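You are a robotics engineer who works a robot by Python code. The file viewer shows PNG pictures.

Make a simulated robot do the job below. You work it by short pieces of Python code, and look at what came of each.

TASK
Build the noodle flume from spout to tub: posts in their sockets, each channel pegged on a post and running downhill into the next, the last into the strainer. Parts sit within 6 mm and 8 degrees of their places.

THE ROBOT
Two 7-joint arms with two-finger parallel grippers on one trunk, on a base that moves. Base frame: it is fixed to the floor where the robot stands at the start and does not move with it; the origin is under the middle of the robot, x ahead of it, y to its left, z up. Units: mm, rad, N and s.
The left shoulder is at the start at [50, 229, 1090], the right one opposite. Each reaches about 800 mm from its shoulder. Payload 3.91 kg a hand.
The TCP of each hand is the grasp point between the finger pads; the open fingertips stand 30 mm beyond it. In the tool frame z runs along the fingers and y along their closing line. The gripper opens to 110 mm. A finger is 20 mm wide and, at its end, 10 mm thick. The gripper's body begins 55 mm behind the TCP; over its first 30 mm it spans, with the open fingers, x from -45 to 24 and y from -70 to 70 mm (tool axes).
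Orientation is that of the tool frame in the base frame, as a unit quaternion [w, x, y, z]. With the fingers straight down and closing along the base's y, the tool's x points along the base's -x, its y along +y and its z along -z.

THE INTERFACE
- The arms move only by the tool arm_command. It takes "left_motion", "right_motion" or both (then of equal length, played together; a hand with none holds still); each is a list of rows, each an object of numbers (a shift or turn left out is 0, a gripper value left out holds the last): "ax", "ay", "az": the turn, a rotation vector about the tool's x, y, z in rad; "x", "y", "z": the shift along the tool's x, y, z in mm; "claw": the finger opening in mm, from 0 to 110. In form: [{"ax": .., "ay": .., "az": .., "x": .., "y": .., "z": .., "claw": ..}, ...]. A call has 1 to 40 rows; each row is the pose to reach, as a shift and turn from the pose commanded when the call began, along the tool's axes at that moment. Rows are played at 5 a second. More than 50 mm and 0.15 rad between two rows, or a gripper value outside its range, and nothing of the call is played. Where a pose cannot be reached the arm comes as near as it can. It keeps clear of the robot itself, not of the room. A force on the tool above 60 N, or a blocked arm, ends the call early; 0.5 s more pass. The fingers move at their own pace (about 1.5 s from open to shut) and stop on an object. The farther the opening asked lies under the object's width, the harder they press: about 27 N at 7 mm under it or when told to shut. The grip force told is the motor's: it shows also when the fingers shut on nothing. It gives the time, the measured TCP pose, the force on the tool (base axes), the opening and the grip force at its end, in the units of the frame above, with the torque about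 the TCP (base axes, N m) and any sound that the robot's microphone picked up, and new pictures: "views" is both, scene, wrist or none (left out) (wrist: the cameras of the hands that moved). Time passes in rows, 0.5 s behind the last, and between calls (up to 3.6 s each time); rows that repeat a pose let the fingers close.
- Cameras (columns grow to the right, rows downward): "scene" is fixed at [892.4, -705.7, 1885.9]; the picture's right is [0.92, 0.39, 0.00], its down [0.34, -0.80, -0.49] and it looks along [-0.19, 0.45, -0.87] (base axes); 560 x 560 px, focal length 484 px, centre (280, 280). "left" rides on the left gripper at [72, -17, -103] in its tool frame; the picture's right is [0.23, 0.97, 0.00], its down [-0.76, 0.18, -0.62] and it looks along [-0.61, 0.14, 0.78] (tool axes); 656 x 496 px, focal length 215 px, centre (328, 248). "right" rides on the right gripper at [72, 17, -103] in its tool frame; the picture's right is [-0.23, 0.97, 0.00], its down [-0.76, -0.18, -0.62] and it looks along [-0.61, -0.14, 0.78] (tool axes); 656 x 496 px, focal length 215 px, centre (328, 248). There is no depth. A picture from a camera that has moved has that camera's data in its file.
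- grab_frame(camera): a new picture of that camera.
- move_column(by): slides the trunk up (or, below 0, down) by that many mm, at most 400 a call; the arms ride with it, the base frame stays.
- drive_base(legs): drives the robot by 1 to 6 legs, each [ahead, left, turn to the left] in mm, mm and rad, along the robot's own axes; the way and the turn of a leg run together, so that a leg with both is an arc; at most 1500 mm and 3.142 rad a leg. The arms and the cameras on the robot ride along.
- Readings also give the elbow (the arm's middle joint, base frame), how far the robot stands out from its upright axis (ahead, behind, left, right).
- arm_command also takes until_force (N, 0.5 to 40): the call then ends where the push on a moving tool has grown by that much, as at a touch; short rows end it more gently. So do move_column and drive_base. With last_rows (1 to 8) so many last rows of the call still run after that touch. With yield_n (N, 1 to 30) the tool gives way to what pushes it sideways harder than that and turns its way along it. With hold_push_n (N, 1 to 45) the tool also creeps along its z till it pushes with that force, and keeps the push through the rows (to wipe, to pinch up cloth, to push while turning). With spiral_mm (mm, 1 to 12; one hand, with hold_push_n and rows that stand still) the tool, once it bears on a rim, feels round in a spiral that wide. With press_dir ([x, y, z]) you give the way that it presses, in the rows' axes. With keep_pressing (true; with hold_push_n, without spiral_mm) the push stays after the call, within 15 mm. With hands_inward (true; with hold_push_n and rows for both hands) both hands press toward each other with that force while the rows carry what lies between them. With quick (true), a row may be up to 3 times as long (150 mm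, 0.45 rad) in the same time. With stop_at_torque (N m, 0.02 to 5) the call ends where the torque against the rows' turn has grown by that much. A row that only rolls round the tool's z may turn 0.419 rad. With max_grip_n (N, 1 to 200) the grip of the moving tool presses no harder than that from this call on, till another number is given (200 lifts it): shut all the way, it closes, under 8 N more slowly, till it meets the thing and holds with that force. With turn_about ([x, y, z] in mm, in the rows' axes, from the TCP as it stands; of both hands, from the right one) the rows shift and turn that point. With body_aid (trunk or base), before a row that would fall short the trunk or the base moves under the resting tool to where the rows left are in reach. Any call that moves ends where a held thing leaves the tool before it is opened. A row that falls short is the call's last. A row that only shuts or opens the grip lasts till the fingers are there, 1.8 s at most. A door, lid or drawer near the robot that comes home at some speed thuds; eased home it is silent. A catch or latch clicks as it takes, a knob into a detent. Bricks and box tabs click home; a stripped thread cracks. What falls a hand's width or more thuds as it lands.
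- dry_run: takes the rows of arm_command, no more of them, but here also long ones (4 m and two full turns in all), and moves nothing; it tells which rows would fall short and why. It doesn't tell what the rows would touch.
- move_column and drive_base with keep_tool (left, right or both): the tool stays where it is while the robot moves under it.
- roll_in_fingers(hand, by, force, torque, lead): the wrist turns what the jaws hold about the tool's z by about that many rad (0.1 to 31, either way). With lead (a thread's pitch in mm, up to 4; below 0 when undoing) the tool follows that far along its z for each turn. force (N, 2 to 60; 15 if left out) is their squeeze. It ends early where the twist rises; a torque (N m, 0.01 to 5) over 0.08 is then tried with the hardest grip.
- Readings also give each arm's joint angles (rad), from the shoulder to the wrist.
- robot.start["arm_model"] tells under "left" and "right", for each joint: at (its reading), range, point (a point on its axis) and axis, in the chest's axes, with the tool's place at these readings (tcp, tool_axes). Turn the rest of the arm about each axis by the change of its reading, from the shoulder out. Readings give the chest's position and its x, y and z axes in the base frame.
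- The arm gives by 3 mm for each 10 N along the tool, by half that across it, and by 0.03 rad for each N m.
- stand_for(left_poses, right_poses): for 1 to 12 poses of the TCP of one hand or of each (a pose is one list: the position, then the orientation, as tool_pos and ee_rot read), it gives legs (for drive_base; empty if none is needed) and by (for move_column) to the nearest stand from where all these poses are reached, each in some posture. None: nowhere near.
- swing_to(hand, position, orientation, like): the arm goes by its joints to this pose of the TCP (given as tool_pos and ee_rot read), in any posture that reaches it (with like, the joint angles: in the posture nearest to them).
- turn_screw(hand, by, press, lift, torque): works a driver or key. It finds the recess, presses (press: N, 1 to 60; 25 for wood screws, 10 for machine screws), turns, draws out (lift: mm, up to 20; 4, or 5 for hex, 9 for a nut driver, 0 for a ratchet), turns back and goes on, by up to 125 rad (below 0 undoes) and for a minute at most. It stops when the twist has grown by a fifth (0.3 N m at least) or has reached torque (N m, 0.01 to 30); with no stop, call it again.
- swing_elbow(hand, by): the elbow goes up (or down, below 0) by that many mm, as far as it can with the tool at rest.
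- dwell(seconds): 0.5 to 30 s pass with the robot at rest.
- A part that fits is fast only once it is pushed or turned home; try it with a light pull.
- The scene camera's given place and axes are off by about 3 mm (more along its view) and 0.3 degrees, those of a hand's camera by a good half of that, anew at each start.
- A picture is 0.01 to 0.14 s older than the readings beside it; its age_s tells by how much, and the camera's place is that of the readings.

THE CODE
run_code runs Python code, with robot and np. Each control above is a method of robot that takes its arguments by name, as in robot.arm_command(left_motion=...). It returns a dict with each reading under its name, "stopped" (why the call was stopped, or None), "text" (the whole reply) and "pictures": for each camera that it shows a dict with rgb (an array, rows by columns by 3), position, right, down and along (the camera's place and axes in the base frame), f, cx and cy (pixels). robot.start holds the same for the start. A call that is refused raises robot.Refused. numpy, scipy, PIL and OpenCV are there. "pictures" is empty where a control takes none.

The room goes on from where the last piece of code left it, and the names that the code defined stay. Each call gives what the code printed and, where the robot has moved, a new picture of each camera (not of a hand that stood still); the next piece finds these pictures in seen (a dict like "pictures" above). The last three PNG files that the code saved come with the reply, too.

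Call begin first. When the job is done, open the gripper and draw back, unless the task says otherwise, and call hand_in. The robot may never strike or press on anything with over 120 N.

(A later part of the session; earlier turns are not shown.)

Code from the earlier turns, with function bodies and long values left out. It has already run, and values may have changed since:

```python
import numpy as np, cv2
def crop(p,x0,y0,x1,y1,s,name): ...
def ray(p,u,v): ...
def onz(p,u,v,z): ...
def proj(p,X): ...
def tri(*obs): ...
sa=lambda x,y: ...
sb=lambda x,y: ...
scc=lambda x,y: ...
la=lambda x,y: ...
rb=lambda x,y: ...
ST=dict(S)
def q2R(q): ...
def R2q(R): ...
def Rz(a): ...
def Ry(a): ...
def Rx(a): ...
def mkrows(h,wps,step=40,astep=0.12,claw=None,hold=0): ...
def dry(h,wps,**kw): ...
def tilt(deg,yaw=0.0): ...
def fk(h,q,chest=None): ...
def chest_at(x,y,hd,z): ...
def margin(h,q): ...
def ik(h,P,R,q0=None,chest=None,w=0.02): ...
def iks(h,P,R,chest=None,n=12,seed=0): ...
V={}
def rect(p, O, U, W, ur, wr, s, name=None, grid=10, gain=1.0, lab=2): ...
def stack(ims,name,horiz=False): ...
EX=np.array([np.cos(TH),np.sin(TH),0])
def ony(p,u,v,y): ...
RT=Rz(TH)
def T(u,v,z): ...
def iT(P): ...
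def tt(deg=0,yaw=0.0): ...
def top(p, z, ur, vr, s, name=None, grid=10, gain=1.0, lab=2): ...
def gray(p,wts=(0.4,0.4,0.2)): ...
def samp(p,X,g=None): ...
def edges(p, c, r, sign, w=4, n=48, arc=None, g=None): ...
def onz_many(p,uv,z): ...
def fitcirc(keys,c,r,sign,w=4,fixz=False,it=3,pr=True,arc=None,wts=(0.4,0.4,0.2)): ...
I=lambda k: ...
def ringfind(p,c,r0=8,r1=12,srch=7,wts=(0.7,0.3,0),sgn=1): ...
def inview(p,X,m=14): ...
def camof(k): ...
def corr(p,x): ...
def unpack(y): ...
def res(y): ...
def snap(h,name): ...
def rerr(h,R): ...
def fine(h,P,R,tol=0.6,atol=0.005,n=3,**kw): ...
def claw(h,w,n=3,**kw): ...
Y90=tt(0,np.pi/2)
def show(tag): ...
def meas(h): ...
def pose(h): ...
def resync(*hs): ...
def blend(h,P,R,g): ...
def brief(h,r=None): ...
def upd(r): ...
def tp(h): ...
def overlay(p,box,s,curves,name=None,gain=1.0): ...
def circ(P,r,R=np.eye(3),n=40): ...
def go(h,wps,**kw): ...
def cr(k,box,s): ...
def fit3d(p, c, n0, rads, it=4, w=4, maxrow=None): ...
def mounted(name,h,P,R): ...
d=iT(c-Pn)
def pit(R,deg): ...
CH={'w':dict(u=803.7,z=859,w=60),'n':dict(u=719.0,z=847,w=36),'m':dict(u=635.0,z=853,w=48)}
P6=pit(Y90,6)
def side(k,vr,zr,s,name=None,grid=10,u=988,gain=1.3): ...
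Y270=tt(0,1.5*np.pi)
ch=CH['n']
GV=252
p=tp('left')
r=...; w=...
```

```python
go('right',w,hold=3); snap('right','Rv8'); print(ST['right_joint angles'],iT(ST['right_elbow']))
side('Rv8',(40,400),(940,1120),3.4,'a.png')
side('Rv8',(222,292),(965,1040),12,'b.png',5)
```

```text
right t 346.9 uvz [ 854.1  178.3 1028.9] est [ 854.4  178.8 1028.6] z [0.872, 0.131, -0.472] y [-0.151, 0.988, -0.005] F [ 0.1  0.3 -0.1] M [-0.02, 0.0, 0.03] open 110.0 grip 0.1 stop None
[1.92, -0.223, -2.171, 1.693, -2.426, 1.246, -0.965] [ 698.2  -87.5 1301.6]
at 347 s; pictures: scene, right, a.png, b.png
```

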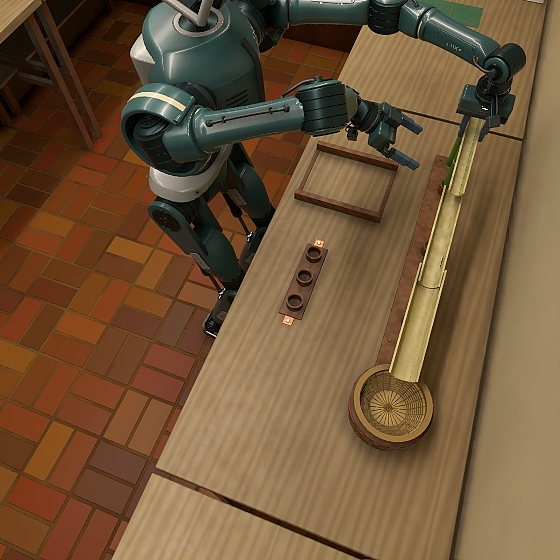

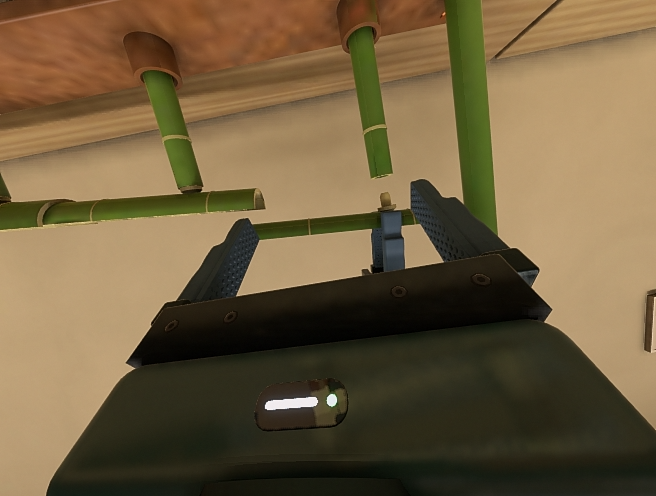

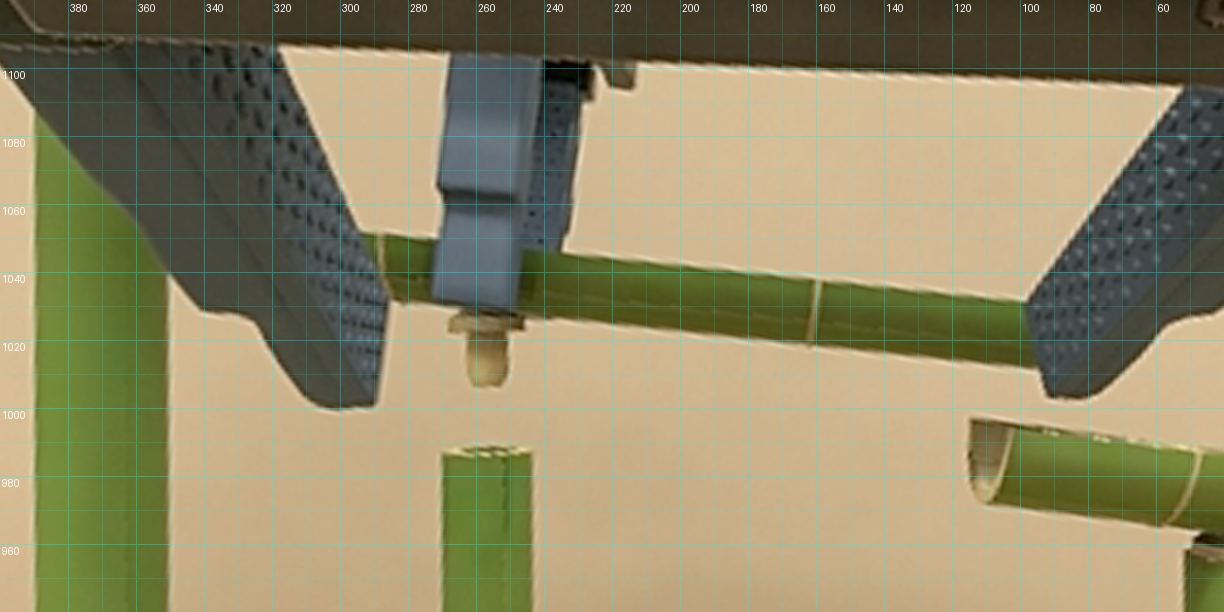

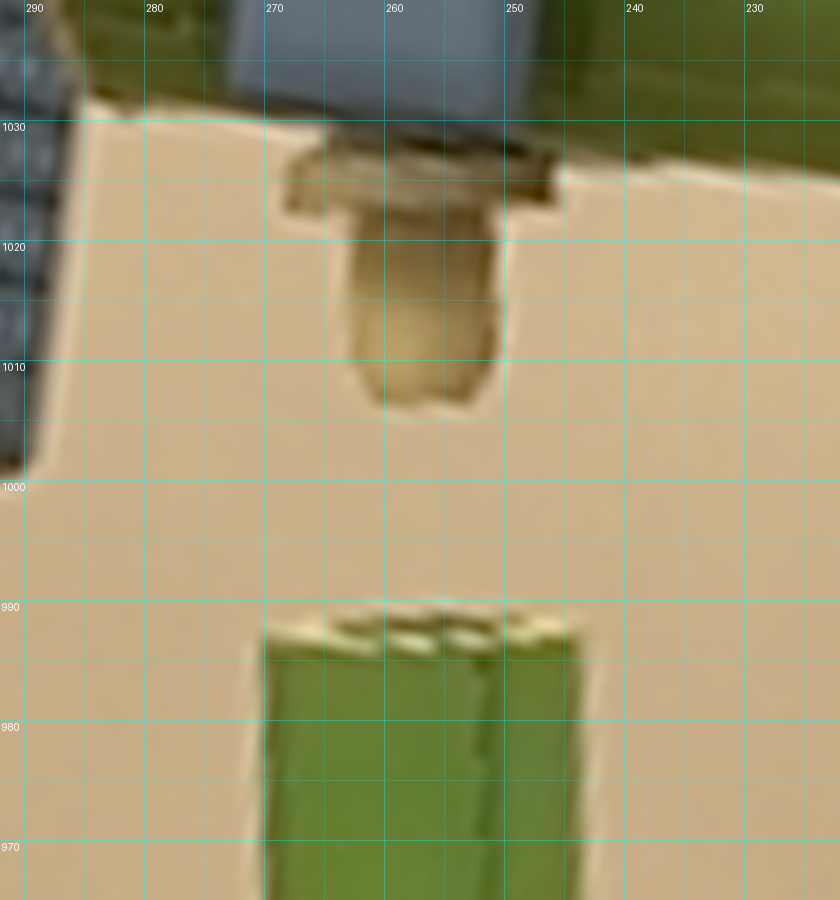

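```python
p=tp('left')
go('left',[(T(988.4,p[1],p[2]-40),P6)],step=2,until_force=4)
snap('right','Rv9')
side('Rv9',(40,400),(940,1120),3.4,'a.png')
side('Rv9',(222,292),(965,1025),12,'b.png',5)
```

```text
left t 351.6 uvz [ 988.1  250.5 1021.7] est [ 988.1  250.5 1021.7] z [-0.001, 0.105, -0.995] y [-1.0, 0.002, 0.001] F [0.1 0.6 0.6] M [0.03, -0.01, -0.02] open 36.7 grip 15.9 stop stopped in row 21 (left hand): the force on the tool changed by as much as was asked; the commanded pose now lies on the row's line, as far along as the tool got
at 352 s; pictures: scene, left, a.png, b.png
```

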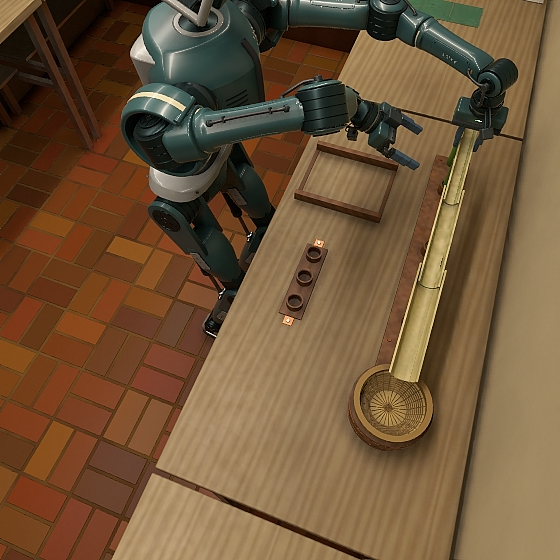

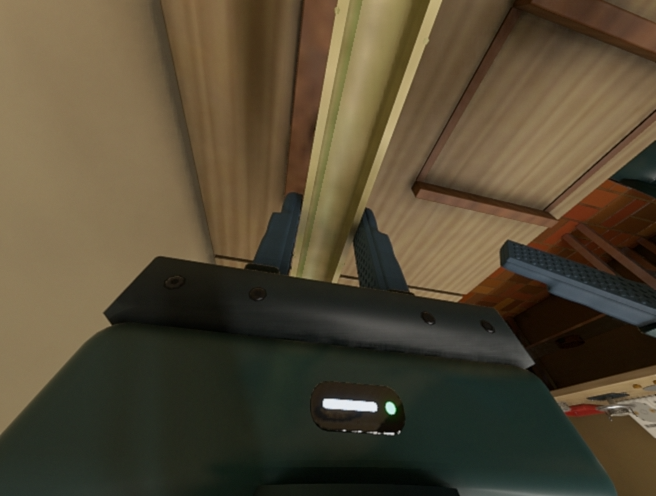

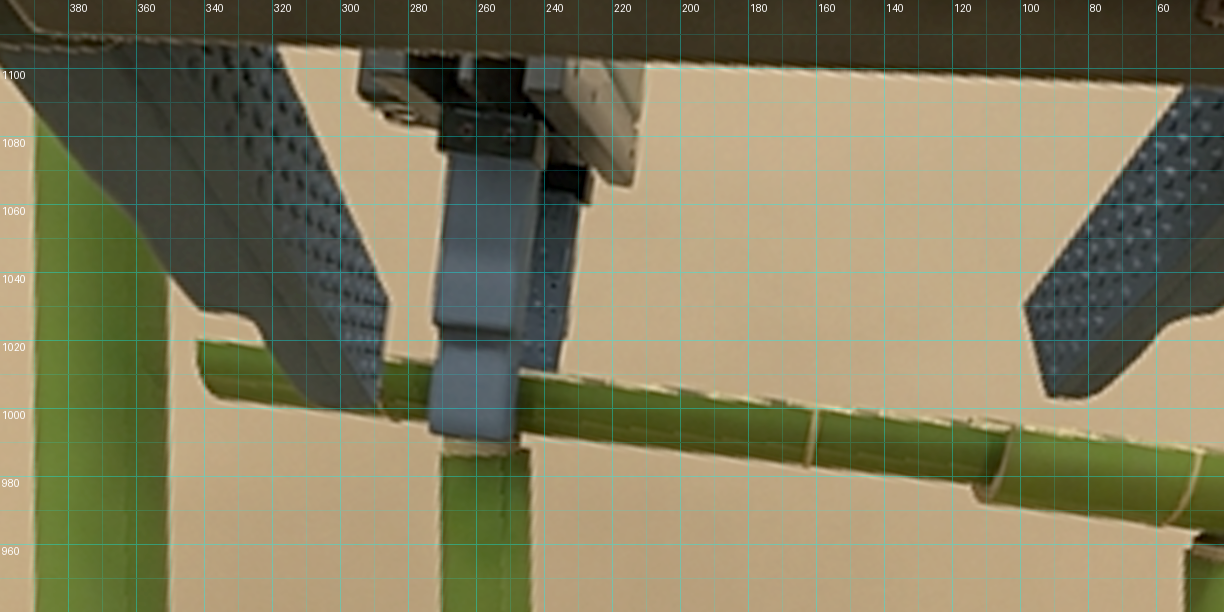

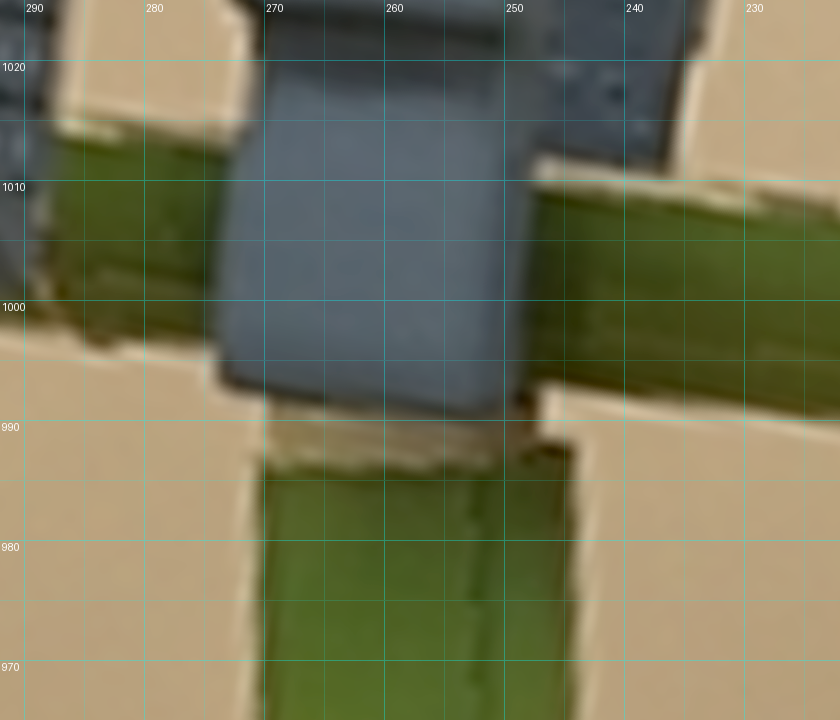

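```python
claw('left',45,3); claw('left',70,2)
p=tp('left')
go('left',[(T(p[0],p[1]-8,p[2]+65),P6)],step=8)
go('left',[(T(975,190,1140),Y90)],step=20,claw=110,hold=4); snap('left','Ln5'); snap('right','Rv10')
side('Rv10',(0,400),(930,1120),3,'a.png')
rect(V['Ln5'],T(0,256.8,987.5+25.5),RT@Rx(np.radians(6))@np.array([0,1,0]),EX,(90,-220),(940,1040),4,'b.png')
```

```text
left t 352.6 uvz [ 988.3  250.2 1021.6] est [ 988.1  250.5 1021.7] z [-0.001, 0.105, -0.995] y [-1.0, 0.002, 0.001] F [-0.2 -0.3 -0.1] M [0.01, -0.0, 0.01] open 45.0 grip 0.0 stop None
left t 353.6 uvz [ 988.3  250.3 1021.7] est [ 988.1  250.5 1021.7] z [-0.001, 0.105, -0.995] y [-1.0, 0.002, 0.001] F [0.1 0.2 0.2] M [-0.02, 0.02, 0.0] open 69.6 grip 0.0 stop None
left t 355.9 uvz [ 988.2  241.7 1086. ] est [ 988.1  242.2 1086.5] z [-0.001, 0.105, -0.995] y [-1.0, 0.002, 0.001] F [ 0.4 -0.   0.1] M [-0.01, 0.0, 0.02] open 69.6 grip 0.0 stop None
left t 357.6 uvz [ 975.1  188.2 1139. ] est [ 975.   189.4 1139.6] z [-0.001, -0.001, -1.0] y [-1.0, -0.006, 0.001] F [-0.2 -0.4  0.2] M [-0.03, 0.0, 0.0] open 109.7 grip 0.1 stop None
at 358 s; pictures: scene, left, a.png, b.png
```

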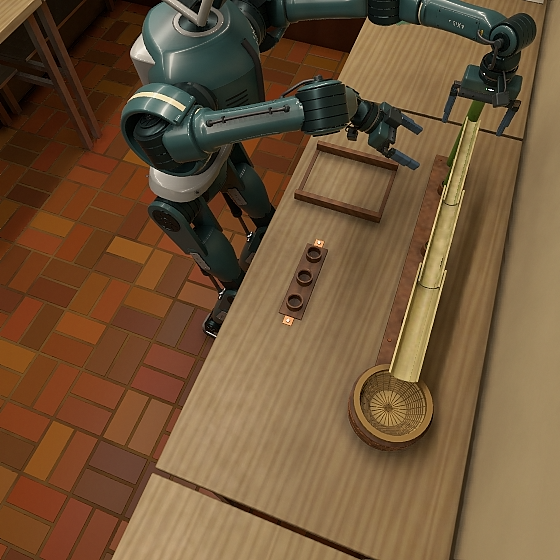

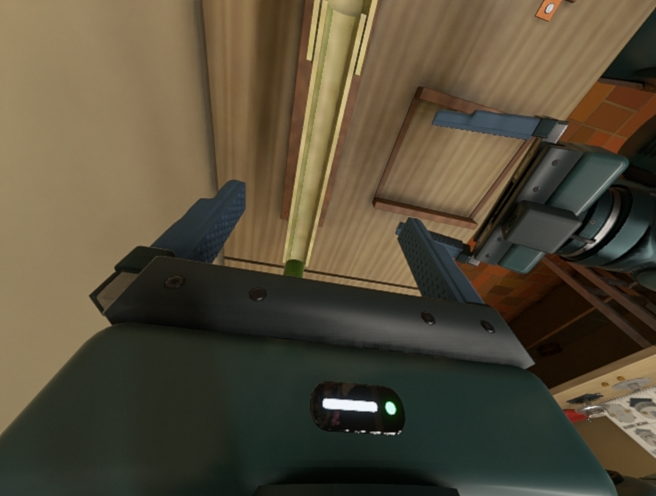

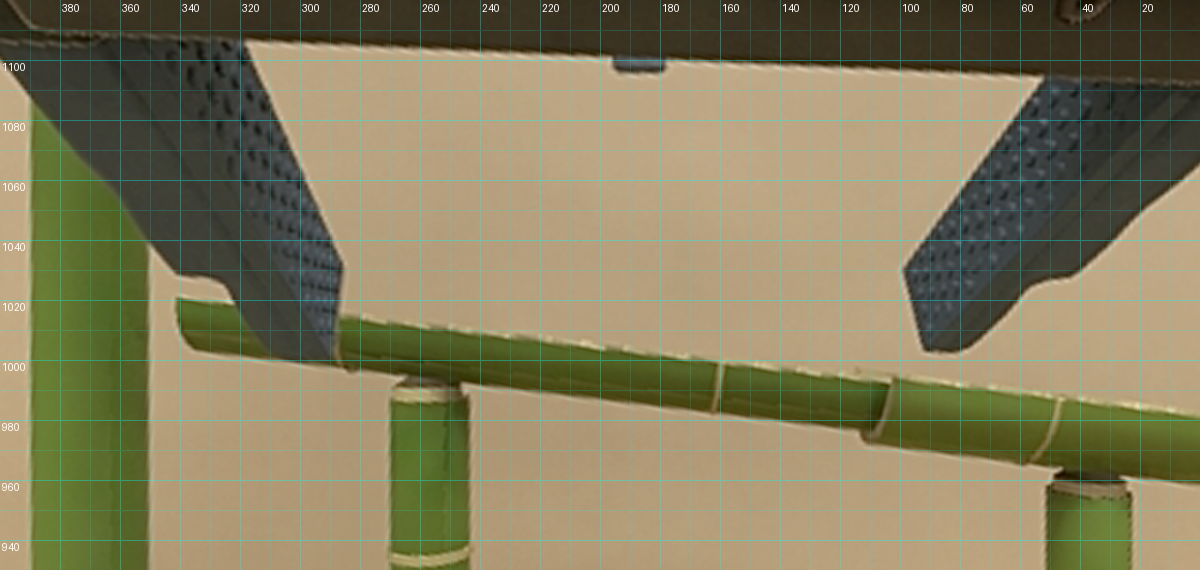

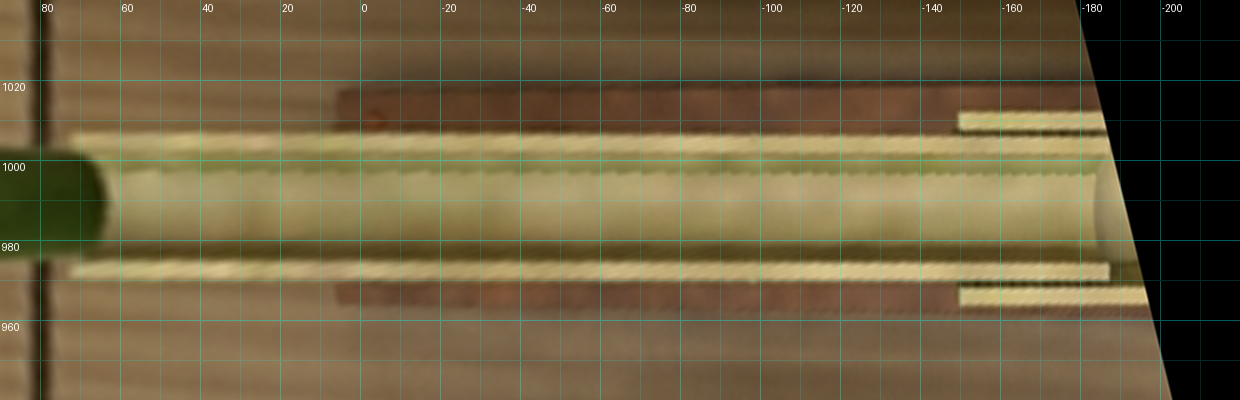

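```python
go('left',[(T(860,260,1180),Y90),(T(700,400,1180),Y90)])
go('right',[(T(790,0,1040),tt(55,0.0)),(T(760,-110,1020),tt(52,-0.25))],hold=3)
upd(robot.dwell(seconds=4))
snap('right','Rf1'); snap('scene','scf')
side('Rf1',(-520,410),(790,1120),1.35,'a.png',grid=20)
crop(V['scf'],330,60,530,470,2.8,'b.png')
```

```text
left t 360.2 uvz [ 700.4  398.5 1181. ] est [ 700.3  398.9 1180.7] z [0.0, 0.003, -1.0] y [-1.0, -0.001, -0.0] F [-0.6  0.4  0.1] M [0.01, 0.01, 0.03] open 109.7 grip 0.0 stop None
right t 362.6 uvz [ 758.7 -112.1 1018.4] est [ 759.1 -111.4 1018.9] z [0.765, -0.197, -0.614] y [0.251, 0.968, 0.003] F [-0.1 -0.5  0.1] M [0.06, -0.01, -0.01] open 110.0 grip 0.0 stop None
at 367 s; pictures: scene, right, left, a.png, b.png
```

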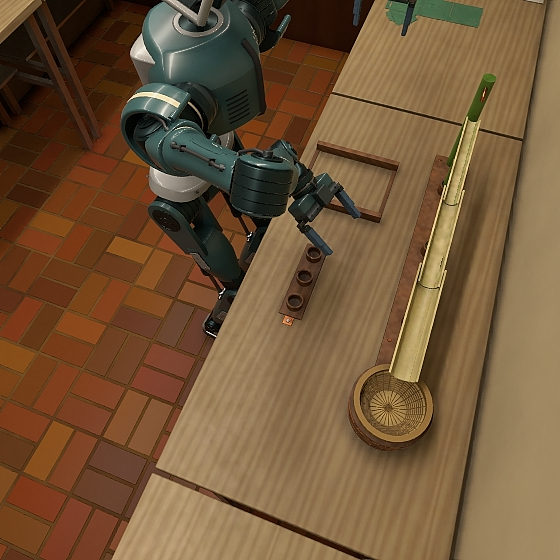

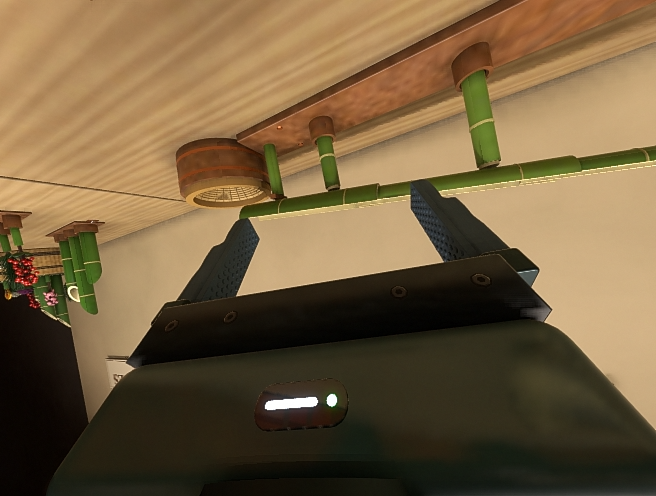

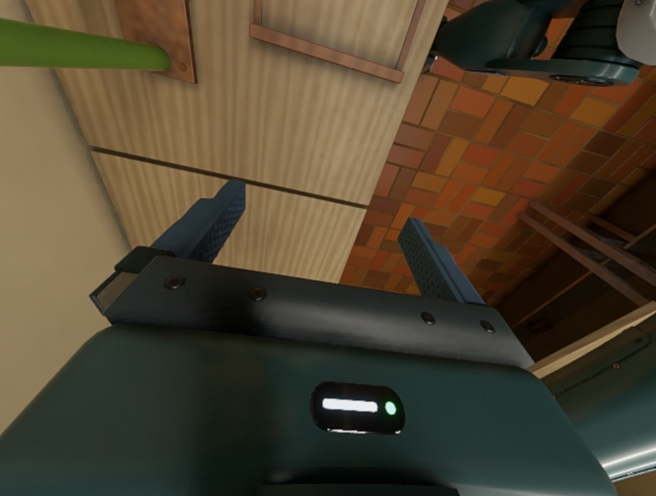

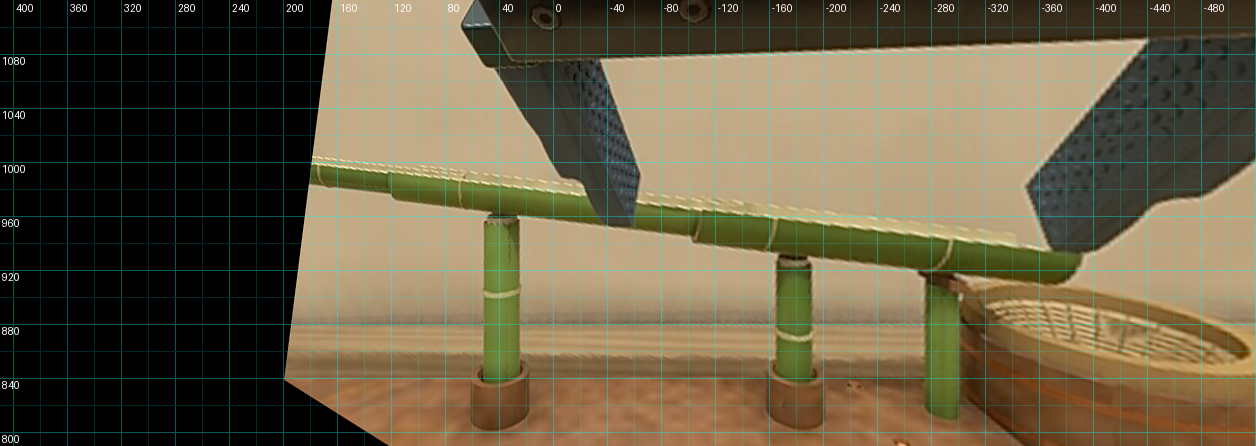

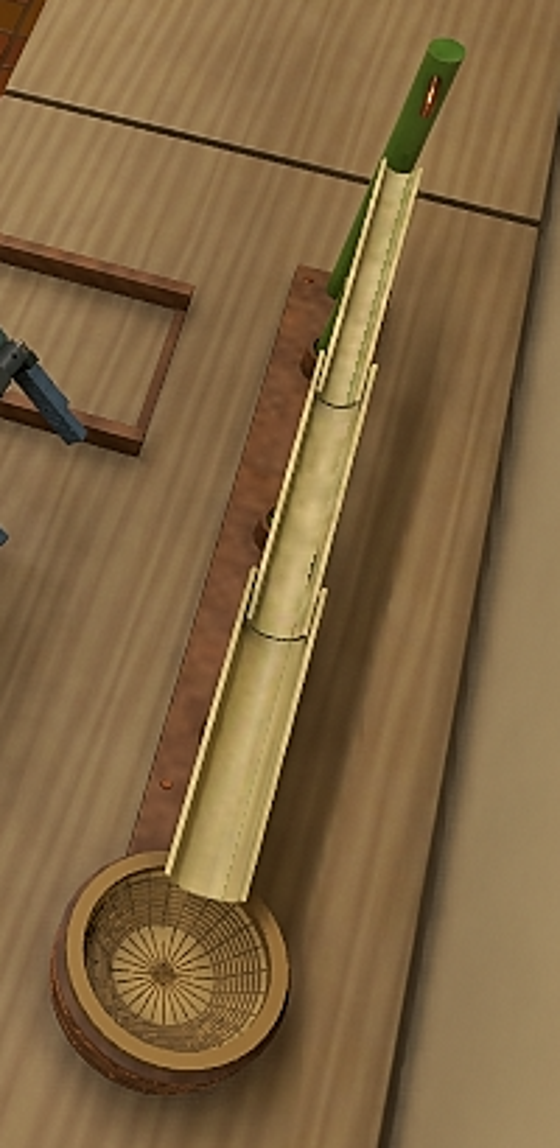

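```python
go('right',[(T(720,-200,1110),tt(20,-0.1)),(T(690,-250,1170),tt(0,0))],hold=3)
snap('scene','scg')
d=np.abs(V['scg']['rgb'].astype(int)-V['scf']['rgb'].astype(int))[70:455,410:500].max(2)
print('changed px in flume region',(d>50).sum(),ST['left_opening'],ST['right_opening'])
```

```text
>> right hand out of reach, approached as far as the arm can: row 1 (row 1: joint 4 at its end (1 is at the shoulder); short by 11.0 mm and 0.035 rad)
  (off target by [  66.3  129.9 -138.6] [-0.07, -0.829, -0.216] )
right t 367.9 uvz [ 756.3 -120.1 1031.4] est [ 756.3 -120.1 1031.4] z [0.717, -0.174, -0.675] y [0.23, 0.973, -0.007] F [-0.4  0.6 -0.1] M [0.02, -0.01, -0.02] open 110.0 grip 0.2 stop None
Traceback (most recent call last):
  File "code75", line 2, in <module>
    go('right',[(T(720,-200,1110),tt(20,-0.1)),(T(690,-250,1170),tt(0,0))],hold=3)
    ~~^^^^^^^^^^^^^^^^^^^^^^^^^^^^^^^^^^^^^^^^^^^^^^^^^^^^^^^^^^^^^^^^^^^^^^^^^^^^
  File "code32", line 5, in go
    if 'out of reach' in r['text']: raise RuntimeError('fell short')
                                    ^^^^^^^^^^^^^^^^^^^^^^^^^^^^^^^^
RuntimeError: fell short
at 368 s; pictures: scene, right
```

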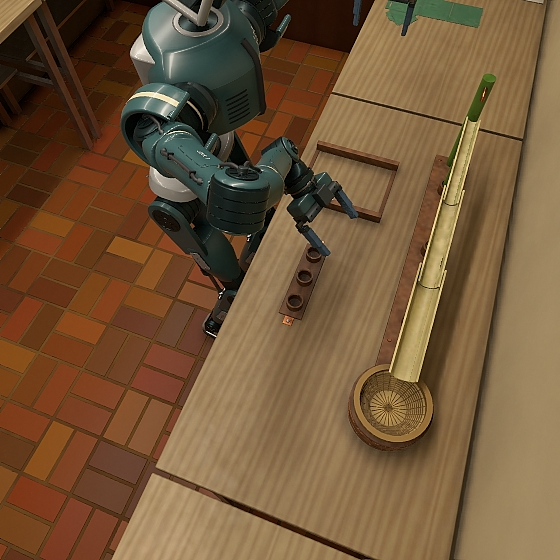

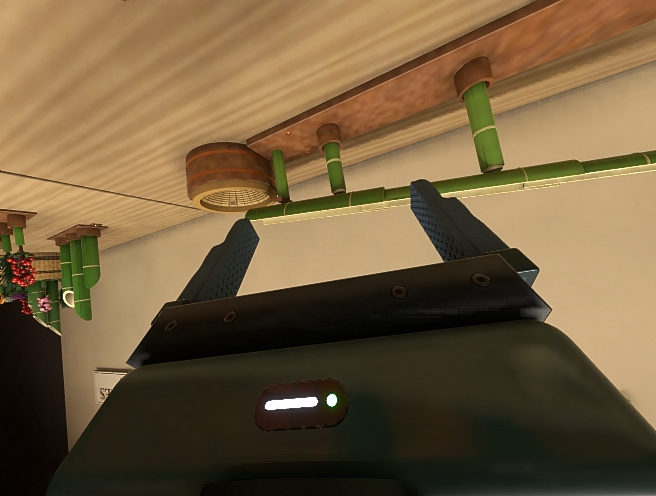

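```python
w=[(T(770,-115,1035),tt(15,-0.1)),(T(740,-200,1110),tt(0,0)),(T(730,-260,1160),tt(0,0))]
r=dry('right',w)
if 'every row' in r['text']: go('right',w,hold=3)
snap('scene','scg')
d=np.abs(V['scg']['rgb'].astype(int)-V['scf']['rgb'].astype(int))[70:455,410:500].max(2)
print('changed px in flume region',(d>50).sum(),ST['left_opening'],ST['right_opening'])
```

```text
every row is in reach
right t 370.8 uvz [ 729.9 -259.1 1161.5] est [ 729.9 -259.5 1160.8] z [0.0, 0.002, -1.0] y [0.001, 1.0, 0.002] F [-0.1 -0.7  0.4] M [0.01, -0.0, 0.0] open 110.0 grip 0.0 stop None
changed px in flume region 0 109.7 110.0
at 371 s; pictures: scene, right
```

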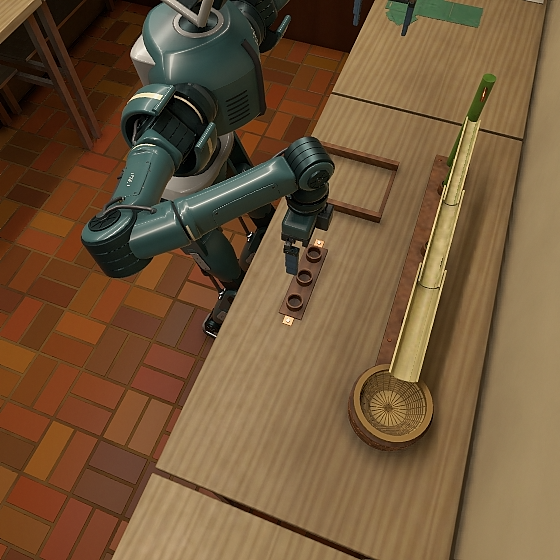

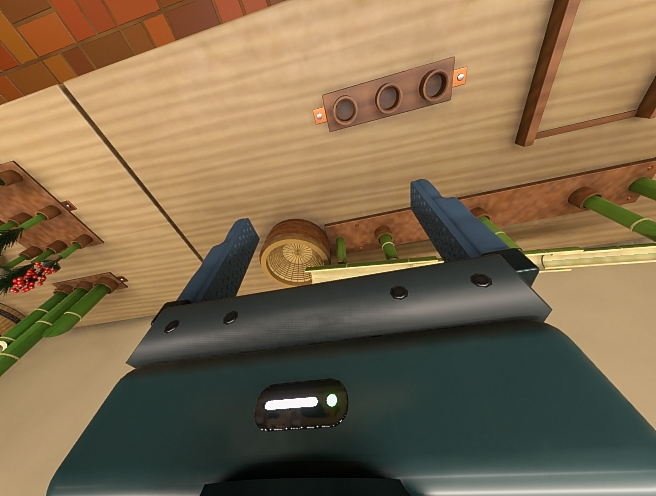

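Request:
hand_in()

```text
Handed in.
```

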